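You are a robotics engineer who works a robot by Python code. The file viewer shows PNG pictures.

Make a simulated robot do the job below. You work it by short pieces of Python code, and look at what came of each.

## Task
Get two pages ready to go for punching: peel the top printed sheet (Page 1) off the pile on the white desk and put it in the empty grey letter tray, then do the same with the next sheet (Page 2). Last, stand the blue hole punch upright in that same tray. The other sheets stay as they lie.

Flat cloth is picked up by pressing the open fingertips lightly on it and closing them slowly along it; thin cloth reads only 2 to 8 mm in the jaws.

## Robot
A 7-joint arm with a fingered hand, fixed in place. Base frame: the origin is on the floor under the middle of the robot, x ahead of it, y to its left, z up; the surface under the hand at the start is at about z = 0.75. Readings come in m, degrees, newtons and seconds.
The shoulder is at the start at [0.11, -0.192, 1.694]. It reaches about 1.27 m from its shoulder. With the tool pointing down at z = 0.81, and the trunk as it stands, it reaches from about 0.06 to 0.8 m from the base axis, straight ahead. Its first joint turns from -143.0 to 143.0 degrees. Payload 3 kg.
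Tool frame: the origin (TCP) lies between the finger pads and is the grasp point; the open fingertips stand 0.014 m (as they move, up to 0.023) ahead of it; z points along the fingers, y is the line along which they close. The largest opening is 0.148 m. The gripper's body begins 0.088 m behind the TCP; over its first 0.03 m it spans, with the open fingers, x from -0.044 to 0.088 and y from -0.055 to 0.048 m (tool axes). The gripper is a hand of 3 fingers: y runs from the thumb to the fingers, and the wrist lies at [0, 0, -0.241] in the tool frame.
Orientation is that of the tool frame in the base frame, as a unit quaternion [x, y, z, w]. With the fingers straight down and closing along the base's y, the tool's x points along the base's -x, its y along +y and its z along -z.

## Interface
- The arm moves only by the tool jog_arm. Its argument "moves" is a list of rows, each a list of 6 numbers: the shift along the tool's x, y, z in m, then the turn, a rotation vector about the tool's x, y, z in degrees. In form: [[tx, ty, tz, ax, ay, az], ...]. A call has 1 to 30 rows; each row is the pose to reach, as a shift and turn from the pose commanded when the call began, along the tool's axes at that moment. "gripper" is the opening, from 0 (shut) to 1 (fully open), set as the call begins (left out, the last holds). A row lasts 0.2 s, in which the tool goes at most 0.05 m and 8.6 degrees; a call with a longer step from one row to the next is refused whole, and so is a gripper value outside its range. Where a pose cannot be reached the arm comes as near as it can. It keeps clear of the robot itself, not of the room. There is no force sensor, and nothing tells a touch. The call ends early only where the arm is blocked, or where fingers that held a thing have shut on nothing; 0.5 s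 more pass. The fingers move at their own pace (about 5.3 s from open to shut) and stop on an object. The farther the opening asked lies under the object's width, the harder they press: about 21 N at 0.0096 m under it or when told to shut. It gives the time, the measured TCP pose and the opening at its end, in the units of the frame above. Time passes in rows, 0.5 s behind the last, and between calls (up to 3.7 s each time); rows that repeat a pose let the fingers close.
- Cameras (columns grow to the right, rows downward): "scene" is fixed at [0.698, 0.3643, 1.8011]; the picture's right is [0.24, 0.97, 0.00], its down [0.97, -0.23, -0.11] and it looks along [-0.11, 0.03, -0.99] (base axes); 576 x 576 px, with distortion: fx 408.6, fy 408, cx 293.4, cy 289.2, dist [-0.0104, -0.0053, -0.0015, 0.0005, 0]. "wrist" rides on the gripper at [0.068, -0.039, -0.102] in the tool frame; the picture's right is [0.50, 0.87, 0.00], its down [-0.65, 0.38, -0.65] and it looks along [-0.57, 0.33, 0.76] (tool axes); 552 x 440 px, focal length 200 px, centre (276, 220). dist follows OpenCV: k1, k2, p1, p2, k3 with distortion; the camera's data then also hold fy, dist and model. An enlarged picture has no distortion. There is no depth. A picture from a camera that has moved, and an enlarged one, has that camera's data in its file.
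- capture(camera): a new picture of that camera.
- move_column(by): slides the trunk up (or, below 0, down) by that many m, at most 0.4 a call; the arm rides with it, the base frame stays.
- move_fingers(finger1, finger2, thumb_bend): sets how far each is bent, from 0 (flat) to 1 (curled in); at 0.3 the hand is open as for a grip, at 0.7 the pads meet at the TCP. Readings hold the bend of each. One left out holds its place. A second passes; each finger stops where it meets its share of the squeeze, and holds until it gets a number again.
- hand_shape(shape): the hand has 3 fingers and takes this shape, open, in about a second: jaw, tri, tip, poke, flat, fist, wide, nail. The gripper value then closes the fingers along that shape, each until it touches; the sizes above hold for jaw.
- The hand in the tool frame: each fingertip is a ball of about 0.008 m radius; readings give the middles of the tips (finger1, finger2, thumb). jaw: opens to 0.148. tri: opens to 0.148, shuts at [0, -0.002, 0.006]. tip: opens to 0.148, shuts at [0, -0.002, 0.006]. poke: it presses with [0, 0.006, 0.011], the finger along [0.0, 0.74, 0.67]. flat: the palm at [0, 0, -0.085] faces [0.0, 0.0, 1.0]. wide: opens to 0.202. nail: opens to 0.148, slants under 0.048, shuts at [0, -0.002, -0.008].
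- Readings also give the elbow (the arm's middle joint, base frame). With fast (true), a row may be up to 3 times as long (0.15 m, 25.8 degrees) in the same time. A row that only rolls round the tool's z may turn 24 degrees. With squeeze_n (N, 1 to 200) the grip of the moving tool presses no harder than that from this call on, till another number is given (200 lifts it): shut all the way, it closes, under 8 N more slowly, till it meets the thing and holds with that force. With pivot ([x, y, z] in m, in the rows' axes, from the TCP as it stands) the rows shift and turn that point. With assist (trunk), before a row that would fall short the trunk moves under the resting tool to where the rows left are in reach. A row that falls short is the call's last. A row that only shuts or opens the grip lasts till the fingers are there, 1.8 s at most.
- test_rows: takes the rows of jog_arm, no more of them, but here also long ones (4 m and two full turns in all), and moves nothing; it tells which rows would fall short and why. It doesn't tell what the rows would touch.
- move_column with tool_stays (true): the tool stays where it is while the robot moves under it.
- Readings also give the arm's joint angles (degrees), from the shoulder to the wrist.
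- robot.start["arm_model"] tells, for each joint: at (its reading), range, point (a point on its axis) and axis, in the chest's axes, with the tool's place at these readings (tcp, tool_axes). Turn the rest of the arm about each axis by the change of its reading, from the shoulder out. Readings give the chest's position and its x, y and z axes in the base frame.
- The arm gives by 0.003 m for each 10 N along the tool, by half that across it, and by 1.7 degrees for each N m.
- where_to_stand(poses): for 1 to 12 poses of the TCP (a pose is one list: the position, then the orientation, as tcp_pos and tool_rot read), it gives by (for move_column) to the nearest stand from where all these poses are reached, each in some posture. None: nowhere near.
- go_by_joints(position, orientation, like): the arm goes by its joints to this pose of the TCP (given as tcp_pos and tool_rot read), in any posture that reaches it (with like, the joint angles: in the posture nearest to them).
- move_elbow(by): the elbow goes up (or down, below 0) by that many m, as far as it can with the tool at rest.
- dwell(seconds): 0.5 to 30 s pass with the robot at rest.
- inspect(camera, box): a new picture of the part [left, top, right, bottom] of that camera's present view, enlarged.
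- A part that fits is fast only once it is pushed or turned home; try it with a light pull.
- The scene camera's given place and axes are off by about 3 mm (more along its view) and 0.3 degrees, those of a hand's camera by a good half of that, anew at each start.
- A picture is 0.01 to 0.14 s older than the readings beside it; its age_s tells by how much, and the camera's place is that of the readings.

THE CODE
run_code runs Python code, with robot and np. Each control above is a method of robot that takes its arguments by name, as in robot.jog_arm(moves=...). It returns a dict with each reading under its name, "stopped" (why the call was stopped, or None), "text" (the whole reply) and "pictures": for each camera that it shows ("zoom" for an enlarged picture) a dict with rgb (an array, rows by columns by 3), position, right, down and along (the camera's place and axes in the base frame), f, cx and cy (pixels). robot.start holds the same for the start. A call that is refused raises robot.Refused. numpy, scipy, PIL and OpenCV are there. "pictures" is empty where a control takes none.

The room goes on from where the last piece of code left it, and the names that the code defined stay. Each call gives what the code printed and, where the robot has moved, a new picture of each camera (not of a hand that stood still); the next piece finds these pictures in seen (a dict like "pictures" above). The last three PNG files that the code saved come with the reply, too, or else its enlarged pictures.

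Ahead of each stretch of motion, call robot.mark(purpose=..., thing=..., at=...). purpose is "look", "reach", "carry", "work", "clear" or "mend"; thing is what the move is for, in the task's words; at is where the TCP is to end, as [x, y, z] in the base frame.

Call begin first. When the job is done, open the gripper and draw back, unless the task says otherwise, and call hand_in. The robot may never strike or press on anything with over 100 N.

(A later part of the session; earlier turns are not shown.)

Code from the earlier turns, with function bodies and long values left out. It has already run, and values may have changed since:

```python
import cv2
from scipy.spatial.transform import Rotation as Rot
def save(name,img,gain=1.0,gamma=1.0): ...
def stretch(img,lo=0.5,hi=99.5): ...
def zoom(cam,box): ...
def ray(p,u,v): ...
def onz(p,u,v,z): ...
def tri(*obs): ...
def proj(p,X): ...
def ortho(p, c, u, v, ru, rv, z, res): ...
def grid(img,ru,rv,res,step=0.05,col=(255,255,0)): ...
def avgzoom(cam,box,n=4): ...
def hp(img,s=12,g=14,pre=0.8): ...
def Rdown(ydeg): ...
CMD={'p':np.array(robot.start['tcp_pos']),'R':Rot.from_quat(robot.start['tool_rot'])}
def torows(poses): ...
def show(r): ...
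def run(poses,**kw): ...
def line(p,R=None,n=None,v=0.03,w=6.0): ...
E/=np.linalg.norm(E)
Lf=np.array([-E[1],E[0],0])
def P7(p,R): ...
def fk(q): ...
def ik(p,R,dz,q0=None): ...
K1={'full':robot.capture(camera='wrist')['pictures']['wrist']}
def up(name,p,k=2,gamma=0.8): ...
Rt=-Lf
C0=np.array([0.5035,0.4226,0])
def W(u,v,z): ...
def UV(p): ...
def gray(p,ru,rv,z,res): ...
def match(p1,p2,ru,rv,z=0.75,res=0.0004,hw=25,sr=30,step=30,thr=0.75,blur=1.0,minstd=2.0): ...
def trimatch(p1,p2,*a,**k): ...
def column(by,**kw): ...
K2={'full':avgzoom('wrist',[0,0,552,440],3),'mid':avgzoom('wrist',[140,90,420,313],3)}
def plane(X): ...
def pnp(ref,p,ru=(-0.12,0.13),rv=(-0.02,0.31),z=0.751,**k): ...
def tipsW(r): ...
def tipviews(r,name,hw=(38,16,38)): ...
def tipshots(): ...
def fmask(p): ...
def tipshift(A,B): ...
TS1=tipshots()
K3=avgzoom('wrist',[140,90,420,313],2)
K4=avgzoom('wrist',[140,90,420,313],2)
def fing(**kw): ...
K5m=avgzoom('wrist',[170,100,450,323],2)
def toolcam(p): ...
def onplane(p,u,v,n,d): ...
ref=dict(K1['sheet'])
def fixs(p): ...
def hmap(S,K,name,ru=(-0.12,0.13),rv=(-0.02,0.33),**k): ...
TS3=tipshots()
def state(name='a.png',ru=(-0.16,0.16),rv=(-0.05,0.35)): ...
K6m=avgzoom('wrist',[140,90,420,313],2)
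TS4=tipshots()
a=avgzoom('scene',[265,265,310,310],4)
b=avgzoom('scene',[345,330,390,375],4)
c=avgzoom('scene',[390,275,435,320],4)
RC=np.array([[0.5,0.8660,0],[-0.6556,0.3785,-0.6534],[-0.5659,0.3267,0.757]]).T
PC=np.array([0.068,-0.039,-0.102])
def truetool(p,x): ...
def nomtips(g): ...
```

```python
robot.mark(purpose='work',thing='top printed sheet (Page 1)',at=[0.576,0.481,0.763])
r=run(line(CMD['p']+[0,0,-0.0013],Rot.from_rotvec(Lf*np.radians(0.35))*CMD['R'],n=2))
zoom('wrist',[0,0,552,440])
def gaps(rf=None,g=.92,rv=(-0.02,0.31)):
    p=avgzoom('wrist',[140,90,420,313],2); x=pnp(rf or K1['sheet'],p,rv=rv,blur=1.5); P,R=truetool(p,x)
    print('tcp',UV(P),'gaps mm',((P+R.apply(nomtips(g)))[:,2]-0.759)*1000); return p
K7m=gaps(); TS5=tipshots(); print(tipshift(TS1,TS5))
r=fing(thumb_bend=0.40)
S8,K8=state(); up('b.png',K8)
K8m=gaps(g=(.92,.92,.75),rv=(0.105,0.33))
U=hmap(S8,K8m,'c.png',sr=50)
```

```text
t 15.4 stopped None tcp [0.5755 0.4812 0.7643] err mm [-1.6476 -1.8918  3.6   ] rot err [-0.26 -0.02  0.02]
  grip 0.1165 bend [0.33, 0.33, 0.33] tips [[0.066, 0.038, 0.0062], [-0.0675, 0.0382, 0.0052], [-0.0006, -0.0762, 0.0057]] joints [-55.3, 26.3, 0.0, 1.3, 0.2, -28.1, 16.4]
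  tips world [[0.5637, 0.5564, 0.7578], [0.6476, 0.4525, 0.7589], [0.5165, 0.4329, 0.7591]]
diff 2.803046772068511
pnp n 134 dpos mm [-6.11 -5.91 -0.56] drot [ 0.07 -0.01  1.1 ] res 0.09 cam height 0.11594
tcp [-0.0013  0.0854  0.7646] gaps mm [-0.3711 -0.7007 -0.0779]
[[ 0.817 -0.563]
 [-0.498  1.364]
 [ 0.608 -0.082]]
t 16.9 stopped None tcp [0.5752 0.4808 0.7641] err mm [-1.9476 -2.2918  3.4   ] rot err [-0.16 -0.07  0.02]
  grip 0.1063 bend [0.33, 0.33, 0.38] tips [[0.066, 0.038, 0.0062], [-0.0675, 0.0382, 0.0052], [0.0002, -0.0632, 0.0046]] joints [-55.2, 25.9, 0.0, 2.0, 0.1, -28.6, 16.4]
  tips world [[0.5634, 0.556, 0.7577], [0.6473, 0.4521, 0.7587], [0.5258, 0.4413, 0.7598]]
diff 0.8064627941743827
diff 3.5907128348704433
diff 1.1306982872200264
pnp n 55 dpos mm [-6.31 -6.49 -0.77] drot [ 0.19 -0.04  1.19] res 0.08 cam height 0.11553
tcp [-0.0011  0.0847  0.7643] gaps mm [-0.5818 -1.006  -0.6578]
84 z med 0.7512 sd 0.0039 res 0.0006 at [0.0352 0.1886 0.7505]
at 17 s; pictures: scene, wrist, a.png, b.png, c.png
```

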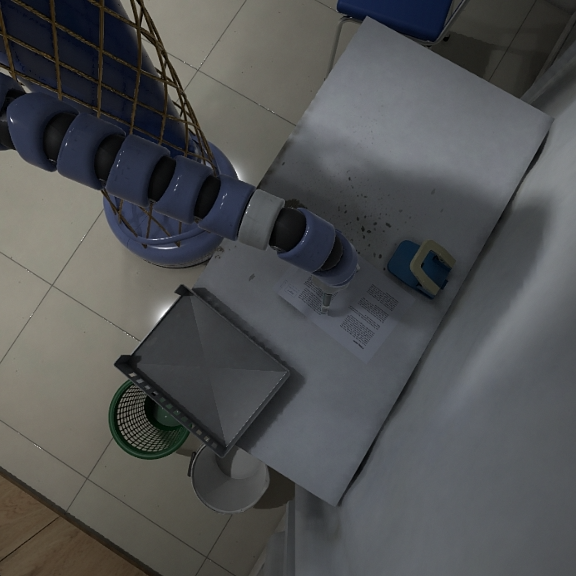

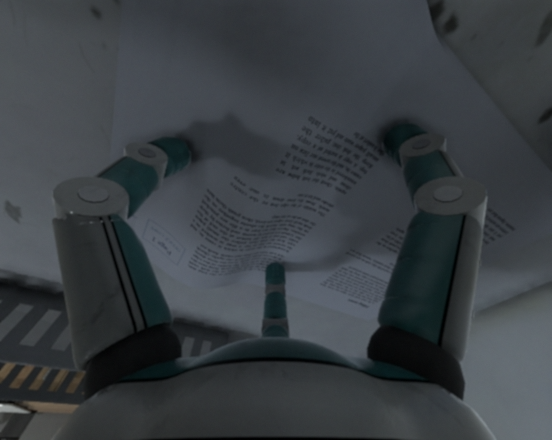

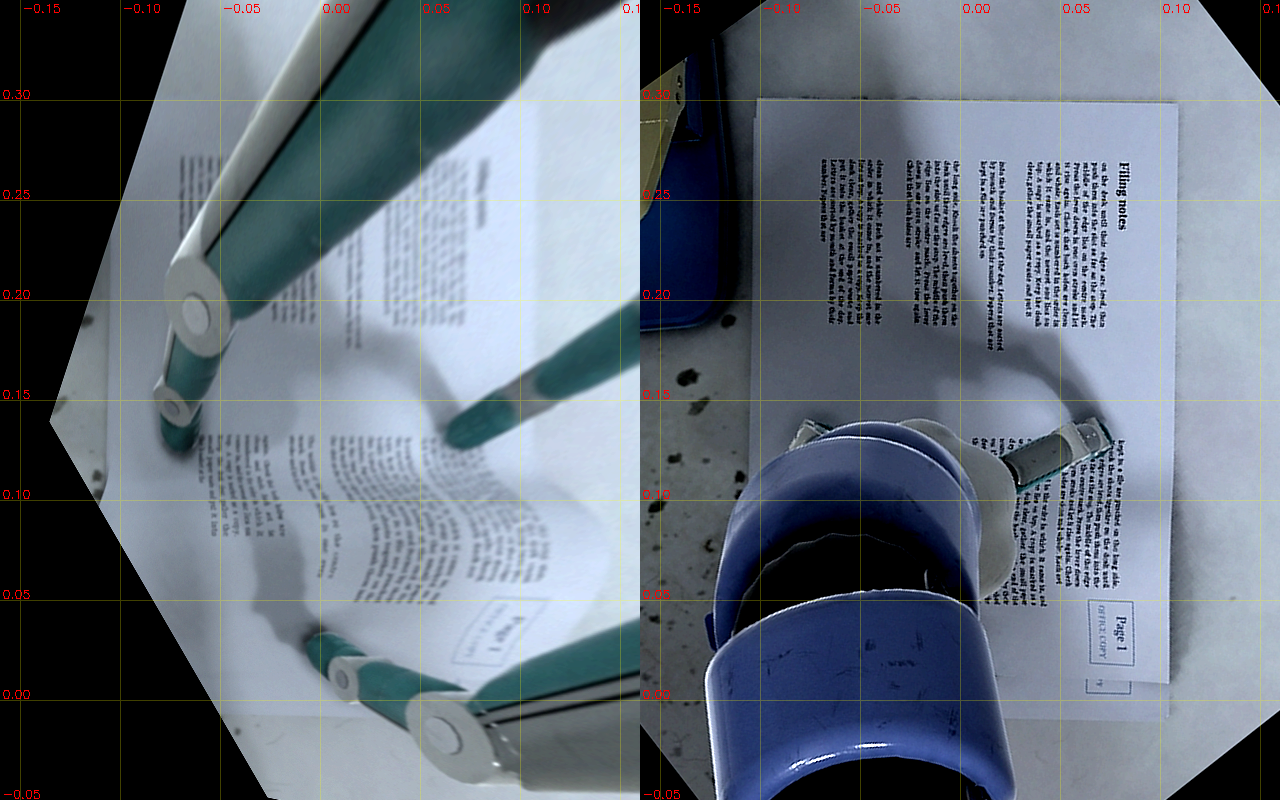

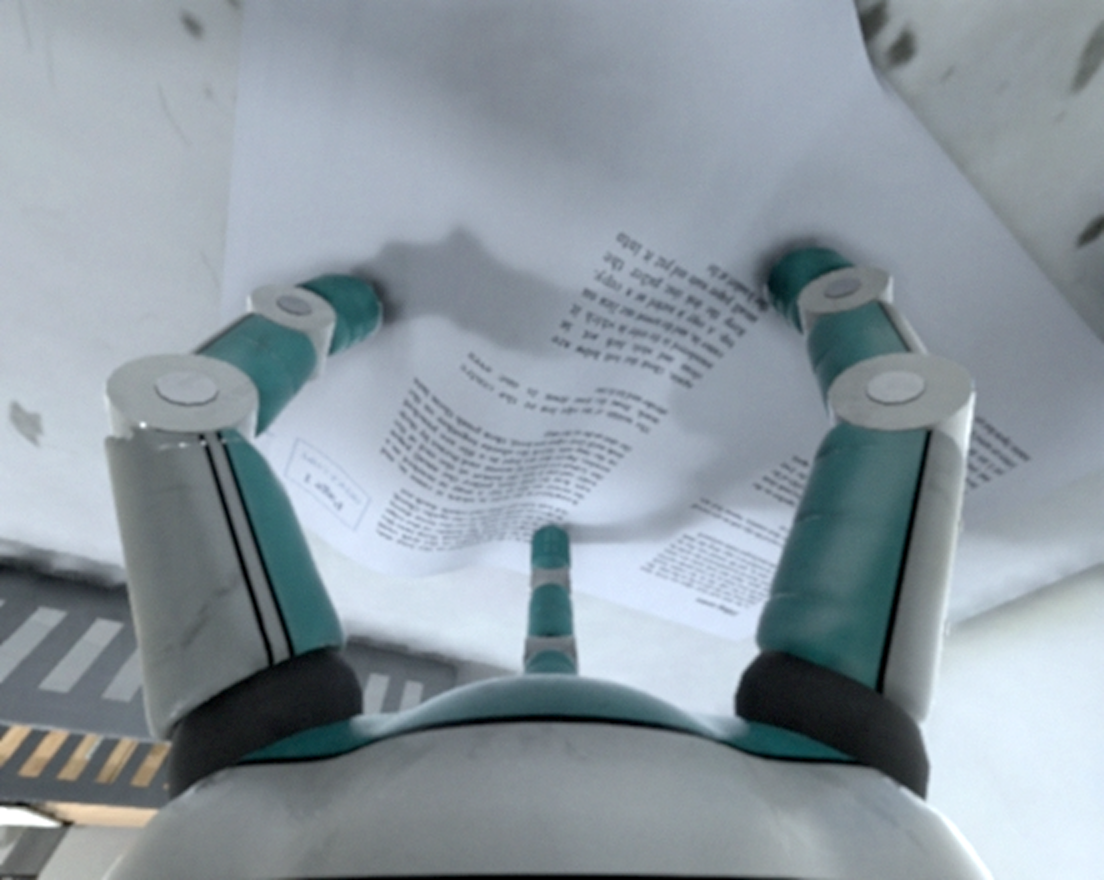

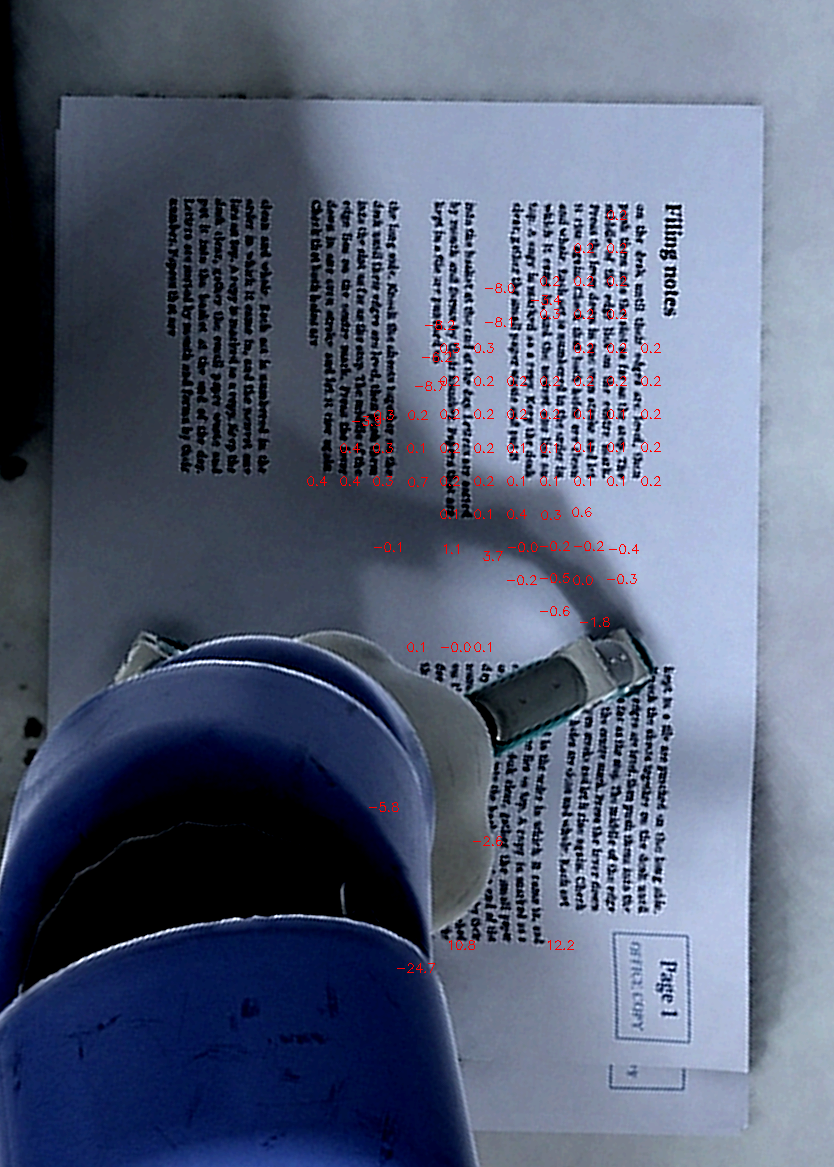

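```python
r=fing(thumb_bend=0.54)
S9,K9=state(); up('b.png',K9)
```

```text
t 18.2 stopped None tcp [0.5753 0.4808 0.7644] err mm [-1.8476 -2.2918  3.7   ] rot err [-0.11  0.03  0.02]
  grip 0.0845 bend [0.33, 0.33, 0.54] tips [[0.0669, 0.0395, 0.0061], [-0.0675, 0.0382, 0.0052], [0.0009, -0.0347, 0.0048]] joints [-55.2, 26.1, 0.0, 1.7, 0.2, -28.4, 16.4]
  tips world [[0.5641, 0.5577, 0.7582], [0.6473, 0.4521, 0.7589], [0.5477, 0.4597, 0.7598]]
diff 0.8066928690843621
diff 1.1509167764602548
at 18 s; pictures: scene, wrist, a.png, b.png
```

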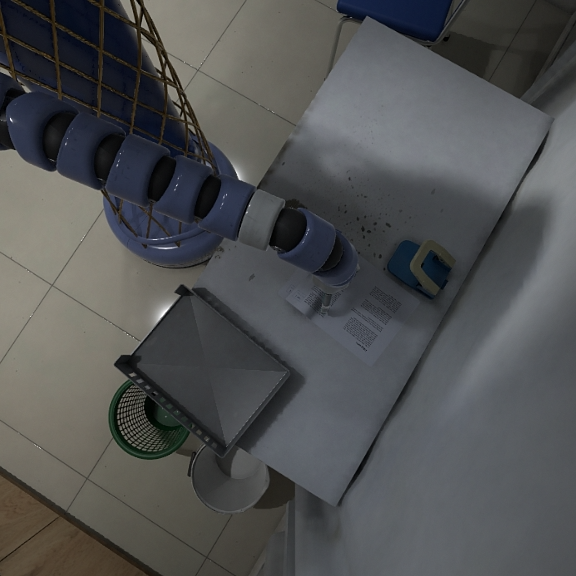

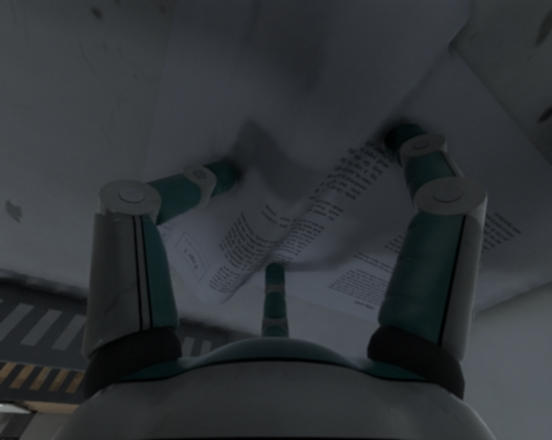

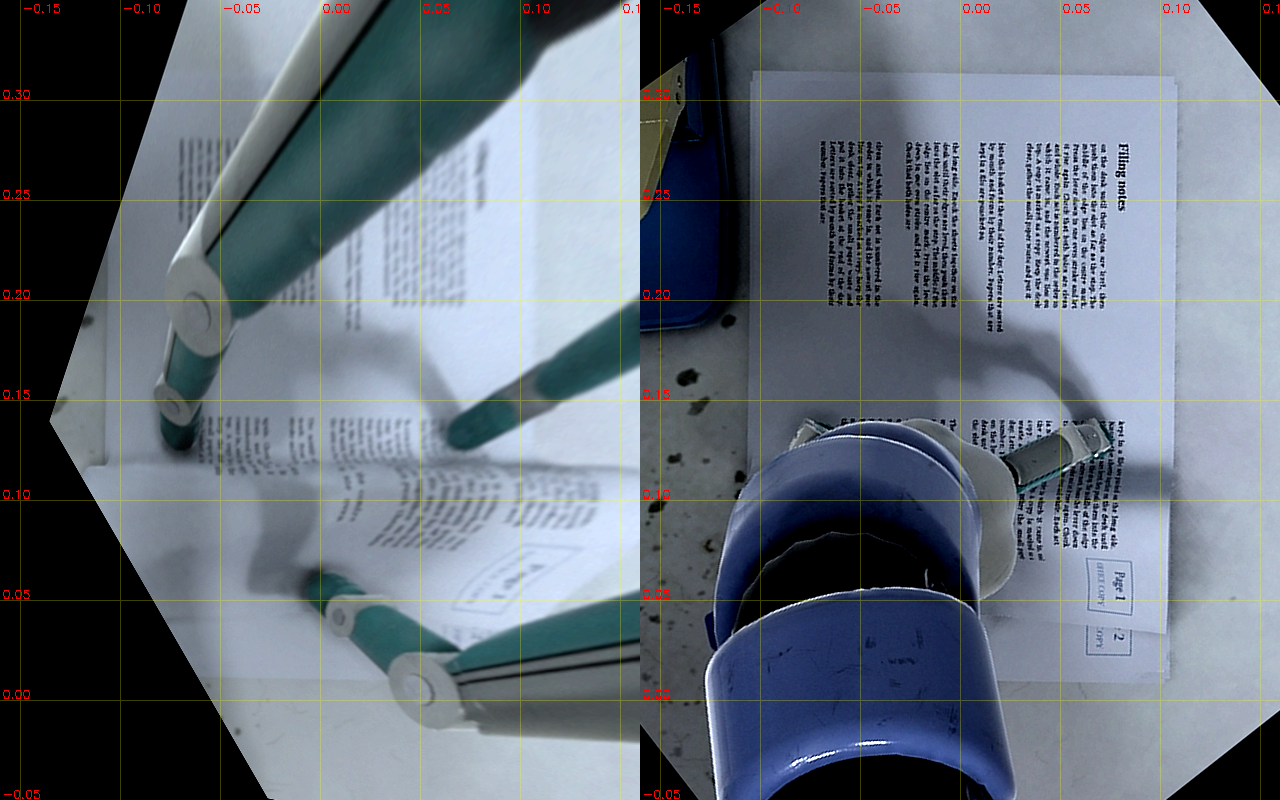

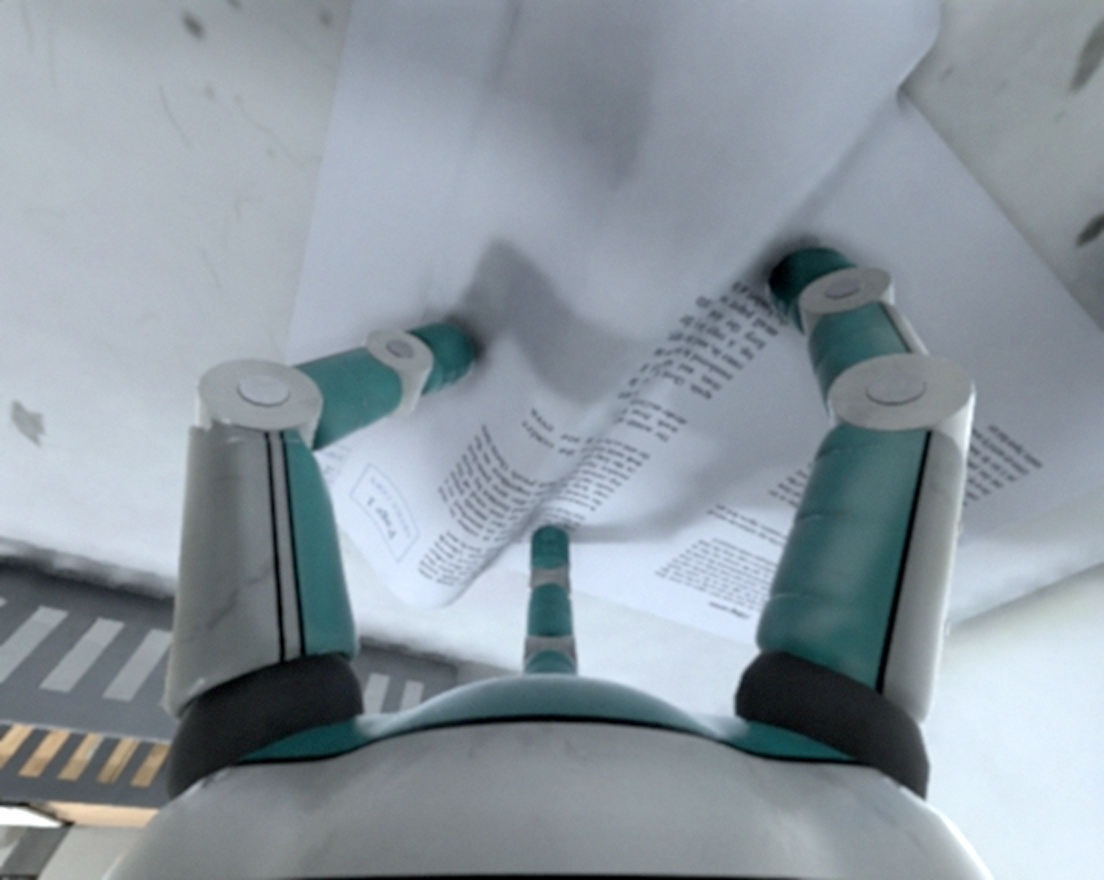

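```python
dR=Rot.from_rotvec(Lf*np.radians(0.5)); piv=CMD['p']-E*0.035
r=run(line(piv+dR.apply(CMD['p']-piv),dR*CMD['R'],n=1))
r=fing(thumb_bend=0.60)
r=fing(thumb_bend=0.66)
S10,K10=state(); up('b.png',K10)
```

```text
t 18.5 stopped None tcp [0.5754 0.4809 0.7645] err mm [-1.7465 -2.191   4.1054] rot err [ 0.2  -0.36  0.02]
  grip 0.0849 bend [0.33, 0.33, 0.54] tips [[0.0669, 0.0395, 0.0061], [-0.0675, 0.0382, 0.0052], [0.0008, -0.0355, 0.0047]] joints [-55.2, 26.2, 0.0, 1.5, 0.2, -28.3, 16.4]
  tips world [[0.5642, 0.5578, 0.7583], [0.6474, 0.4522, 0.759], [0.5472, 0.4593, 0.76]]
t 19.4 stopped None tcp [0.5752 0.4806 0.7655] err mm [-1.9465 -2.491   5.1054] rot err [ 0.1  -0.31  0.02]
  grip 0.0787 bend [0.33, 0.33, 0.6] tips [[0.0669, 0.0395, 0.0061], [-0.0675, 0.0382, 0.0052], [0.0001, -0.027, 0.0058]] joints [-55.2, 26.4, 0.0, 1.2, 0.2, -28.1, 16.4]
  tips world [[0.564, 0.5575, 0.7592], [0.6472, 0.4519, 0.76], [0.5541, 0.4637, 0.7599]]
t 20.3 stopped None tcp [0.5752 0.4807 0.7657] err mm [-1.9465 -2.391   5.3054] rot err [ 0.1  -0.31  0.02]
  grip 0.071 bend [0.33, 0.33, 0.66] tips [[0.0669, 0.0395, 0.0061], [-0.0675, 0.0382, 0.0052], [-0.0002, -0.0158, 0.006]] joints [-55.2, 26.3, 0.0, 1.3, 0.2, -28.2, 16.4]
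  tips world [[0.564, 0.5576, 0.7594], [0.6472, 0.452, 0.7602], [0.563, 0.4706, 0.7598]]
diff 0.8053284947273662
diff 1.9881642512077295
at 20 s; pictures: scene, wrist, a.png, b.png
```

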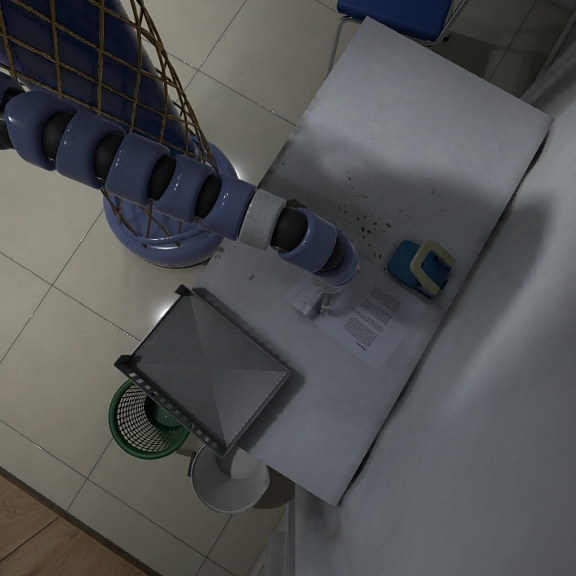

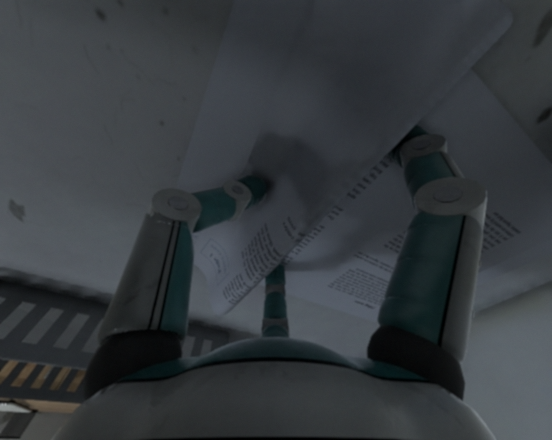

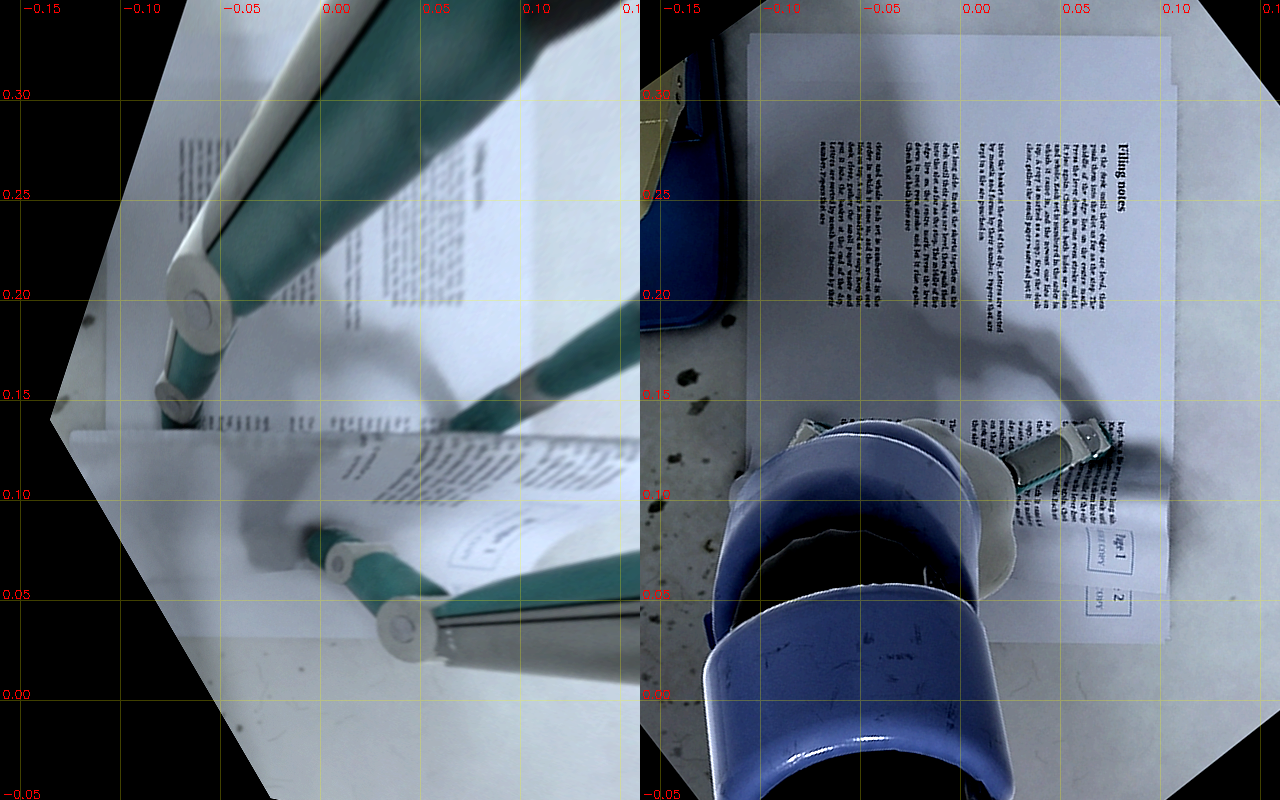

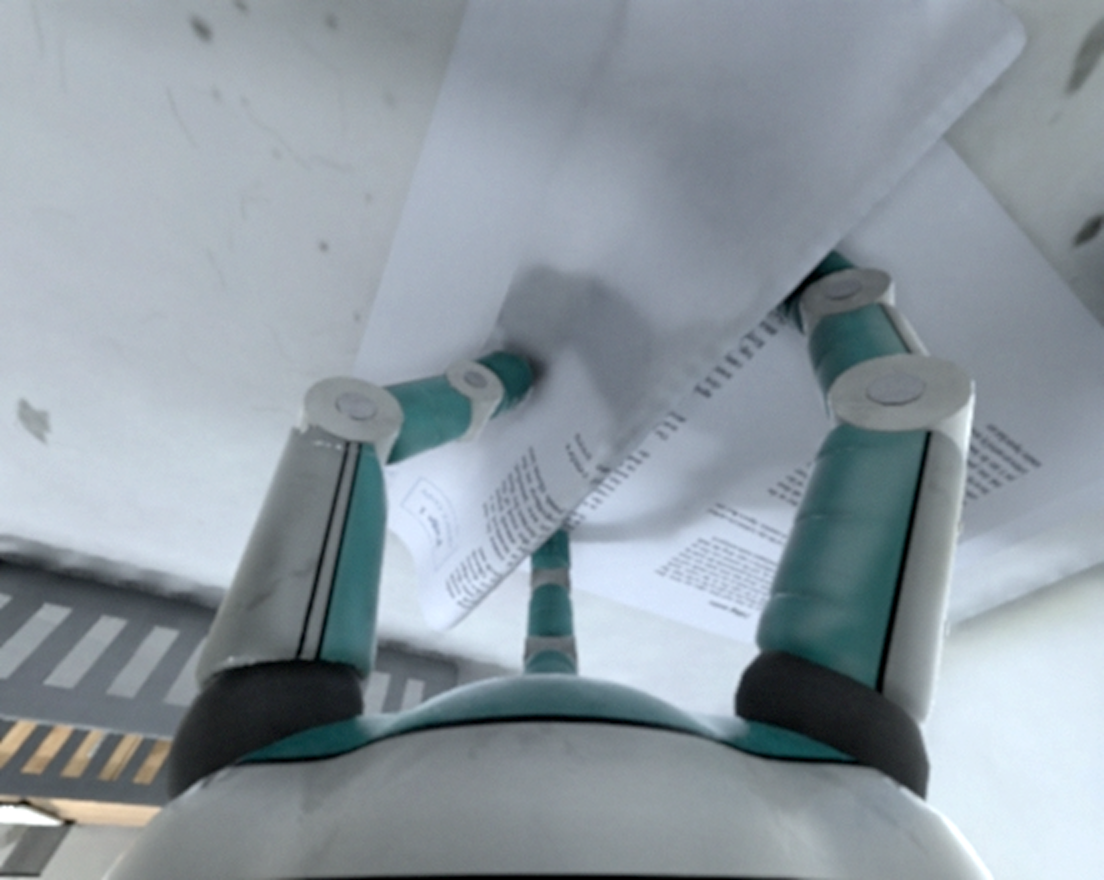

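```python
robot.mark(purpose='mend',thing='pile of sheets',at=list(map(float,W(0,0.049,0.765))))
r=run(line(CMD['p']-E*0.0425-Rt*0.001,n=9))
S11,K11=state(); up('b.png',K11)
```

```text
t 22.6 stopped None tcp [0.5426 0.4549 0.7643] err mm [-0.6686 -2.5095  3.9054] rot err [ 0.36 -0.56  0.02]
  grip 0.0688 bend [0.32, 0.33, 0.67] tips [[0.0668, 0.0401, 0.0063], [-0.0675, 0.0385, 0.0044], [-0.0001, -0.0124, 0.0039]] joints [-55.5, 19.7, -0.6, 12.2, -0.5, -35.9, 17.4]
  tips world [[0.532, 0.5321, 0.7581], [0.6149, 0.4264, 0.7597], [0.533, 0.4471, 0.7604]]
diff 0.8066918643904321
diff 2.0322230456741326
at 23 s; pictures: scene, wrist, a.png, b.png
```

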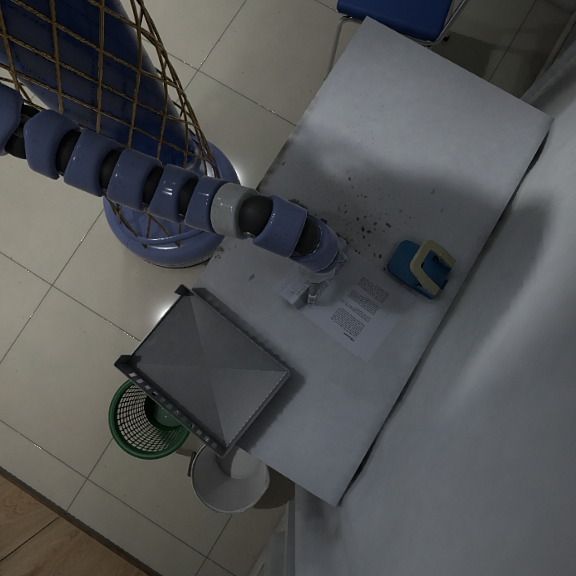

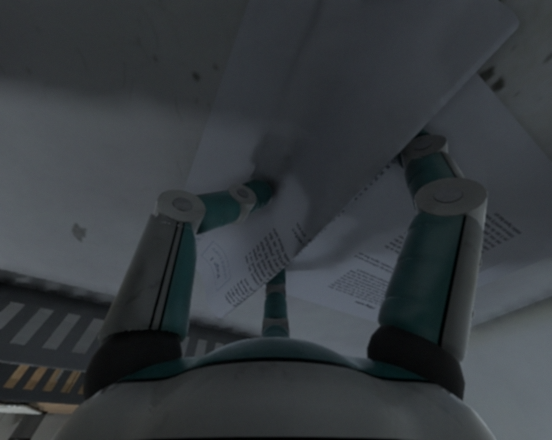

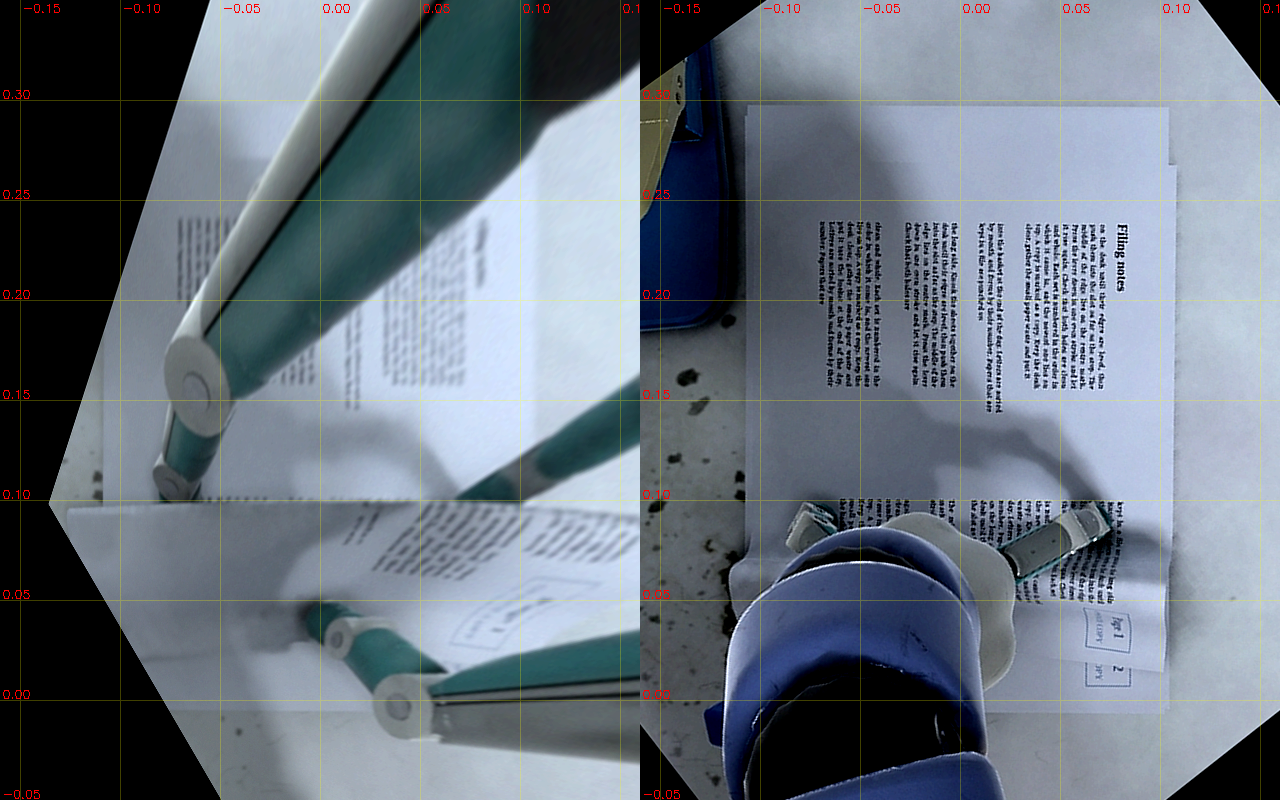

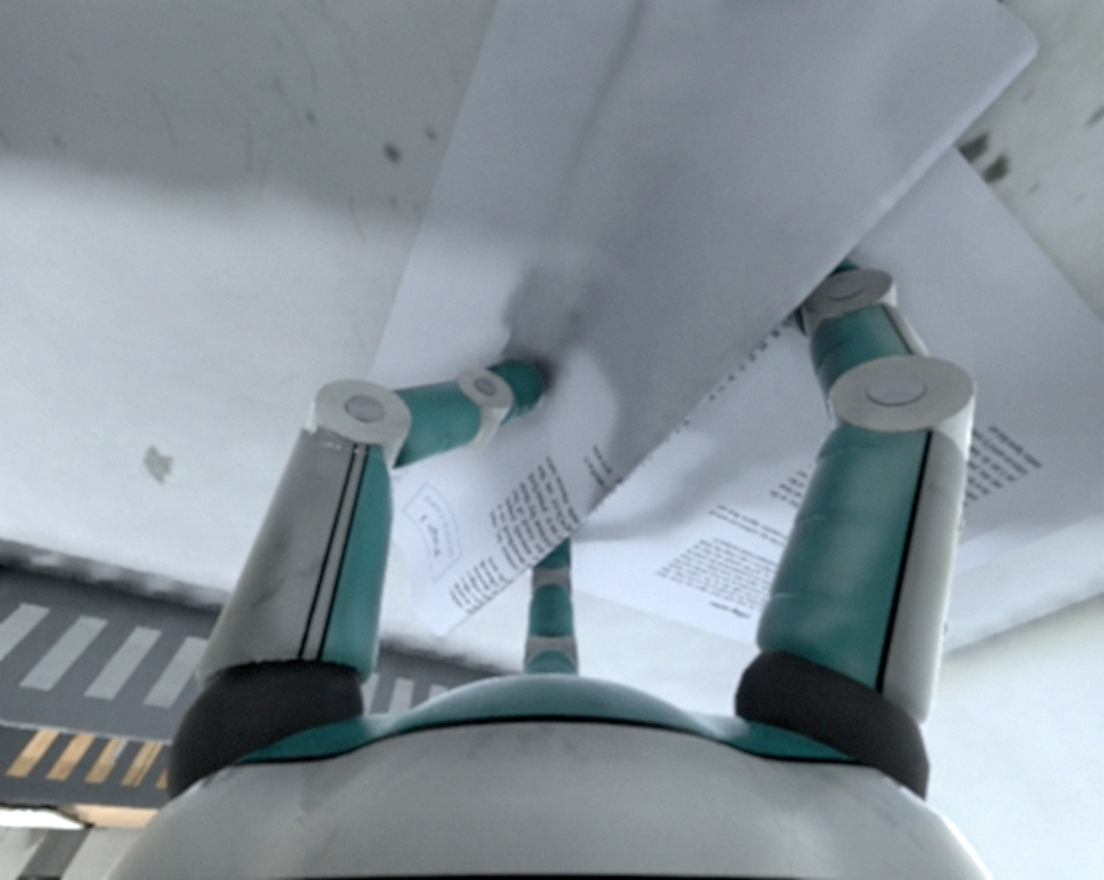

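```python
a=avgzoom('scene',[272,268,322,318],4); b=avgzoom('scene',[320,220,365,265],4)
save('a.png',np.hstack([stretch(x['rgbf']) for x in (a,b)]))
c=avgzoom('wrist',[430,0,552,100],4); d=avgzoom('wrist',[185,235,305,330],4)
save('b.png',cv2.resize(np.hstack([stretch(x['rgbf'],3,99.5) for x in (d,c)]),None,fx=1.4,fy=1.4))
```

```text
diff 0.8060317804783951
diff 0.8080120322145061
diff 8.999291831357048
diff 1.233437637241985
at 23 s; pictures: a.png, b.png
```

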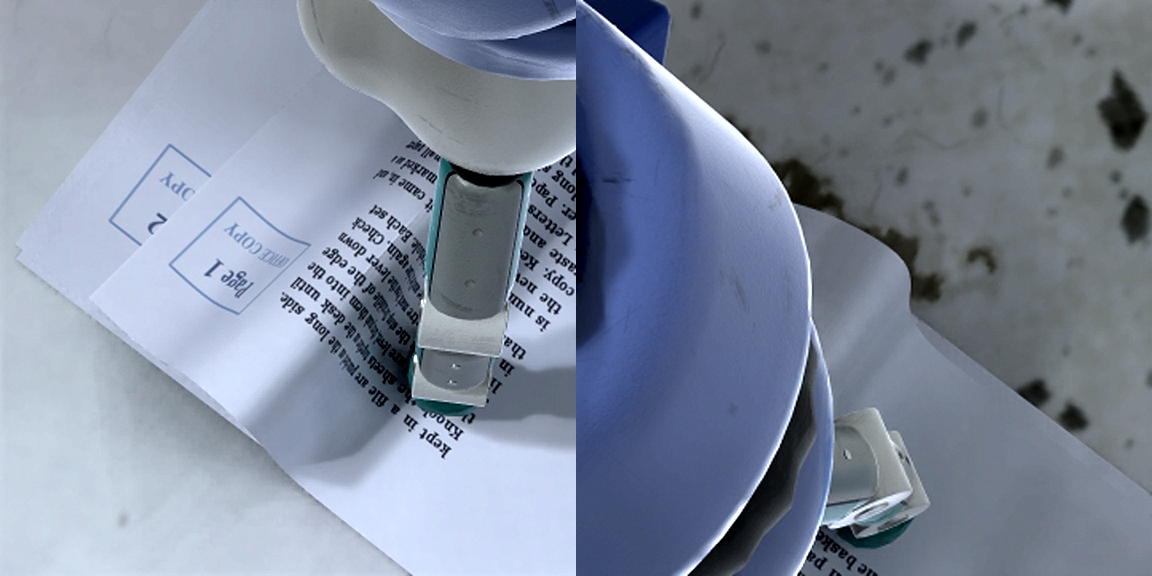

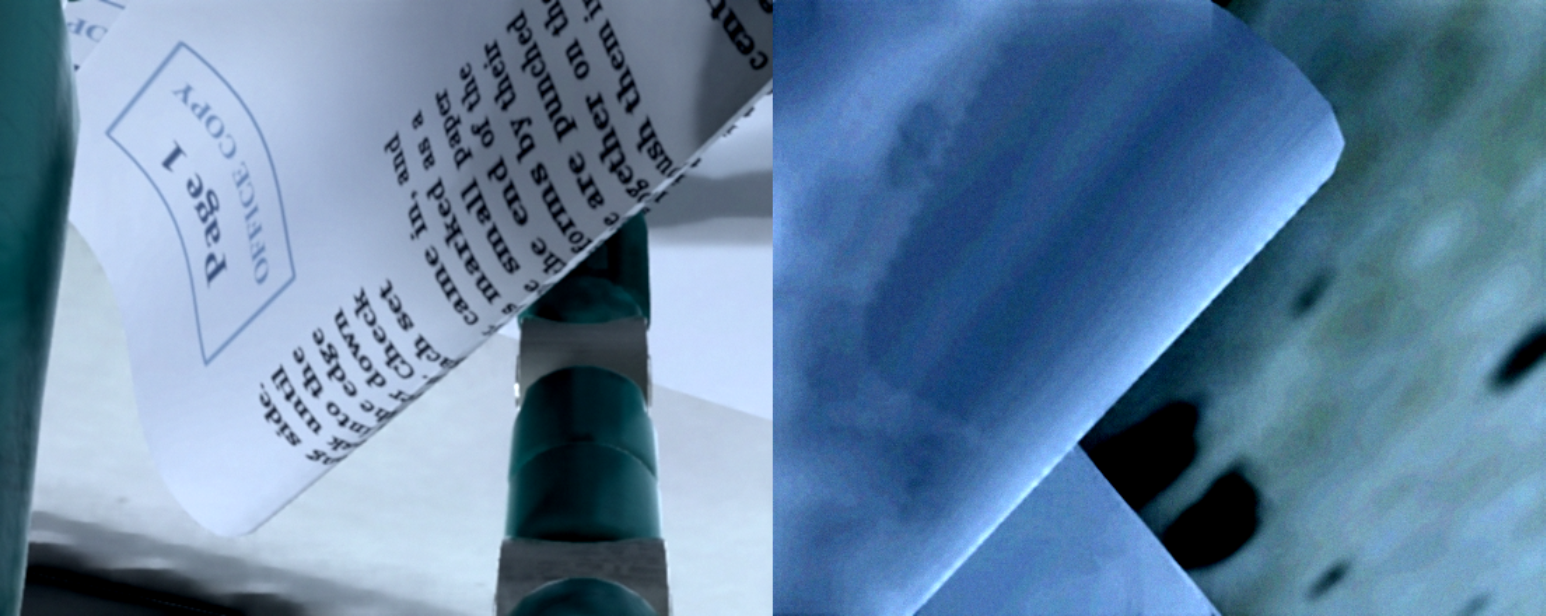

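```python
robot.mark(purpose='work',thing='top printed sheet (Page 1)',at=list(map(float,W(0,0.049,0.765))))
r=fing(finger1=0.42,finger2=0.42)
S12,K12=state(); up('b.png',K12)
```

```text
t 24.0 stopped None tcp [0.5425 0.4551 0.7648] err mm [-0.7686 -2.3095  4.4054] rot err [ 0.46 -0.61  0.02]
  grip 0.056 bend [0.4, 0.4, 0.66] tips [[0.0554, 0.0321, 0.0054], [-0.0541, 0.0323, 0.0046], [0.0003, -0.0129, 0.005]] joints [-55.5, 19.7, -0.6, 12.2, -0.5, -35.9, 17.4]
  tips world [[0.5328, 0.5184, 0.7596], [0.6016, 0.4332, 0.7601], [0.5323, 0.4473, 0.7598]]
diff 0.8057153018904321
diff 1.8938433245498463
at 24 s; pictures: scene, wrist, a.png, b.png
```

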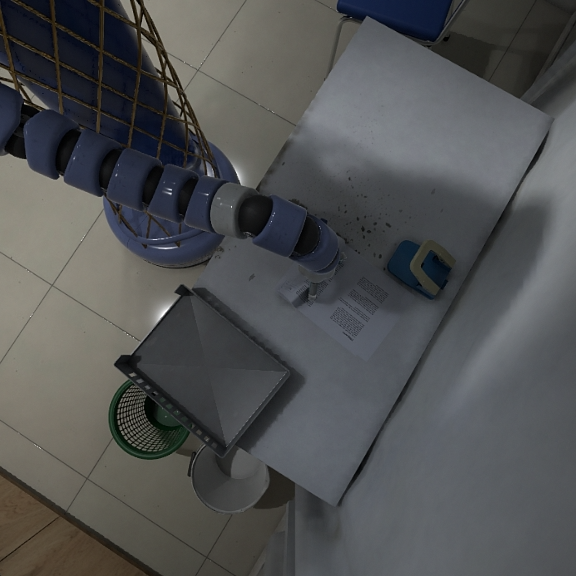

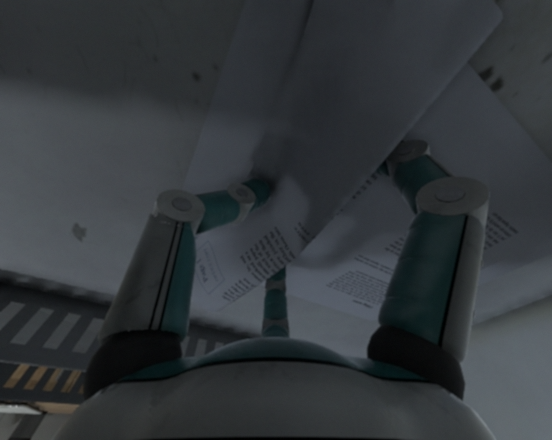

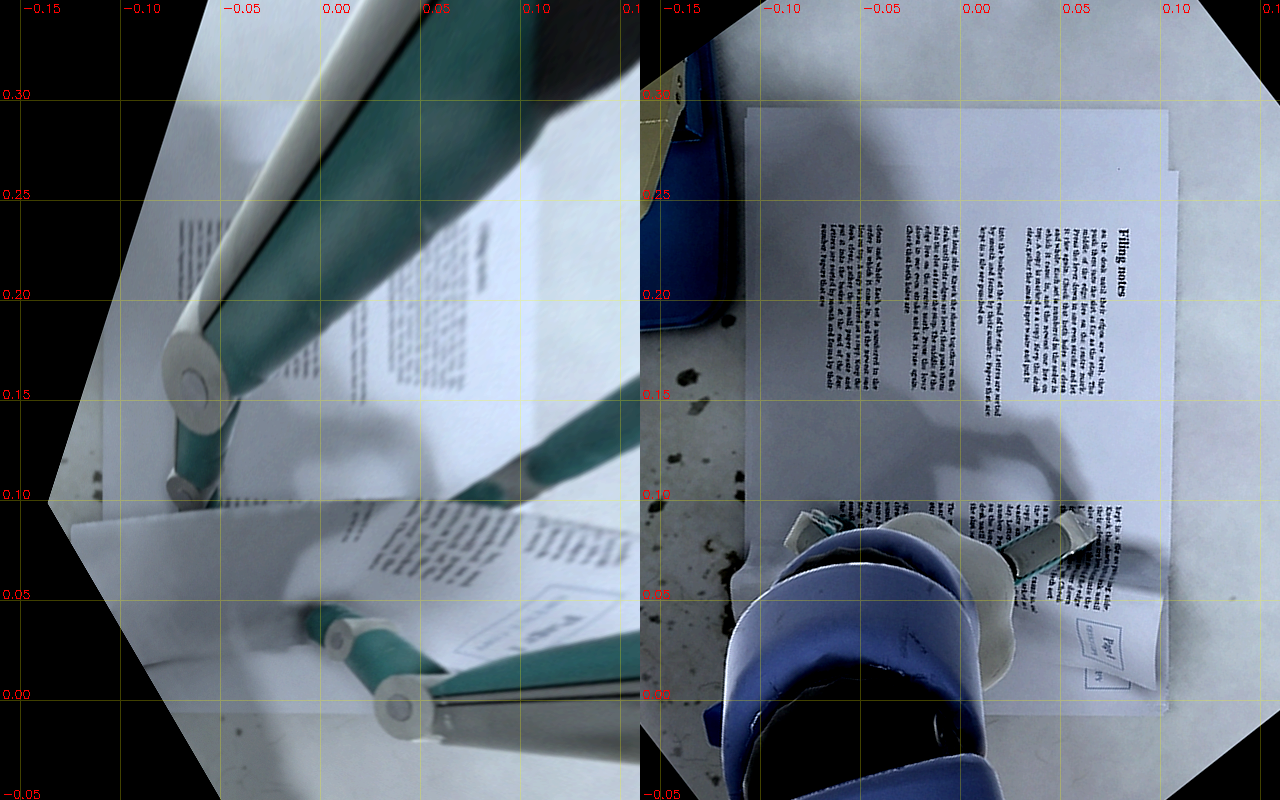

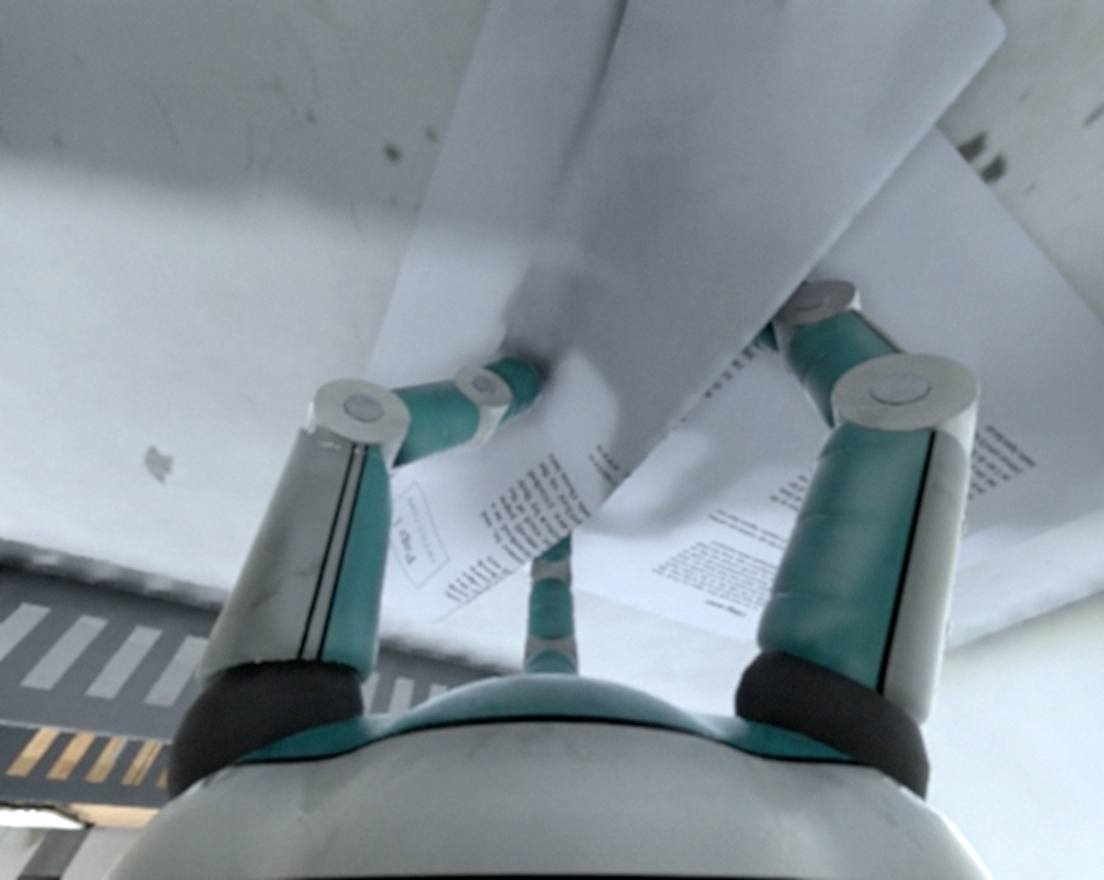

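```python
p=CMD['p'].copy(); R=CMD['R']
r=run([(p-E*0.0025,R),(p-E*0.005+[0,0,0.0005],R),(p-E*0.006+[0,0,0.004],R),(p-E*0.006+[0,0,0.007],R)])
r=fing(finger1=0.54,finger2=0.54)
S13,K13=state(); up('b.png',K13)
```

```text
t 25.3 stopped None tcp [0.5375 0.4513 0.7695] err mm [-1.0738 -2.3734  2.1054] rot err [ 0.2  -0.36  0.12]
  grip 0.0543 bend [0.42, 0.41, 0.66] tips [[0.052, 0.03, 0.0062], [-0.0529, 0.0311, 0.0062], [-0.0006, -0.0148, 0.0066]] joints [-55.5, 19.1, -0.7, 13.2, -0.6, -36.9, 17.6]
  tips world [[0.5281, 0.5106, 0.7632], [0.5949, 0.4297, 0.763], [0.5263, 0.4415, 0.763]]
t 26.2 stopped None tcp [0.5374 0.4514 0.7697] err mm [-1.1738 -2.2734  2.3054] rot err [ 0.2  -0.36  0.12]
  grip 0.0329 bend [0.53, 0.53, 0.66] tips [[0.0328, 0.019, 0.0065], [-0.0335, 0.0194, 0.0064], [-0.0006, -0.0148, 0.0066]] joints [-55.5, 19.2, -0.7, 13.2, -0.6, -36.9, 17.6]
  tips world [[0.5315, 0.4888, 0.7632], [0.5735, 0.4375, 0.7631], [0.5262, 0.4416, 0.7632]]
diff 0.8071017795138888
diff 1.0216526679841897
at 26 s; pictures: scene, wrist, a.png, b.png
```

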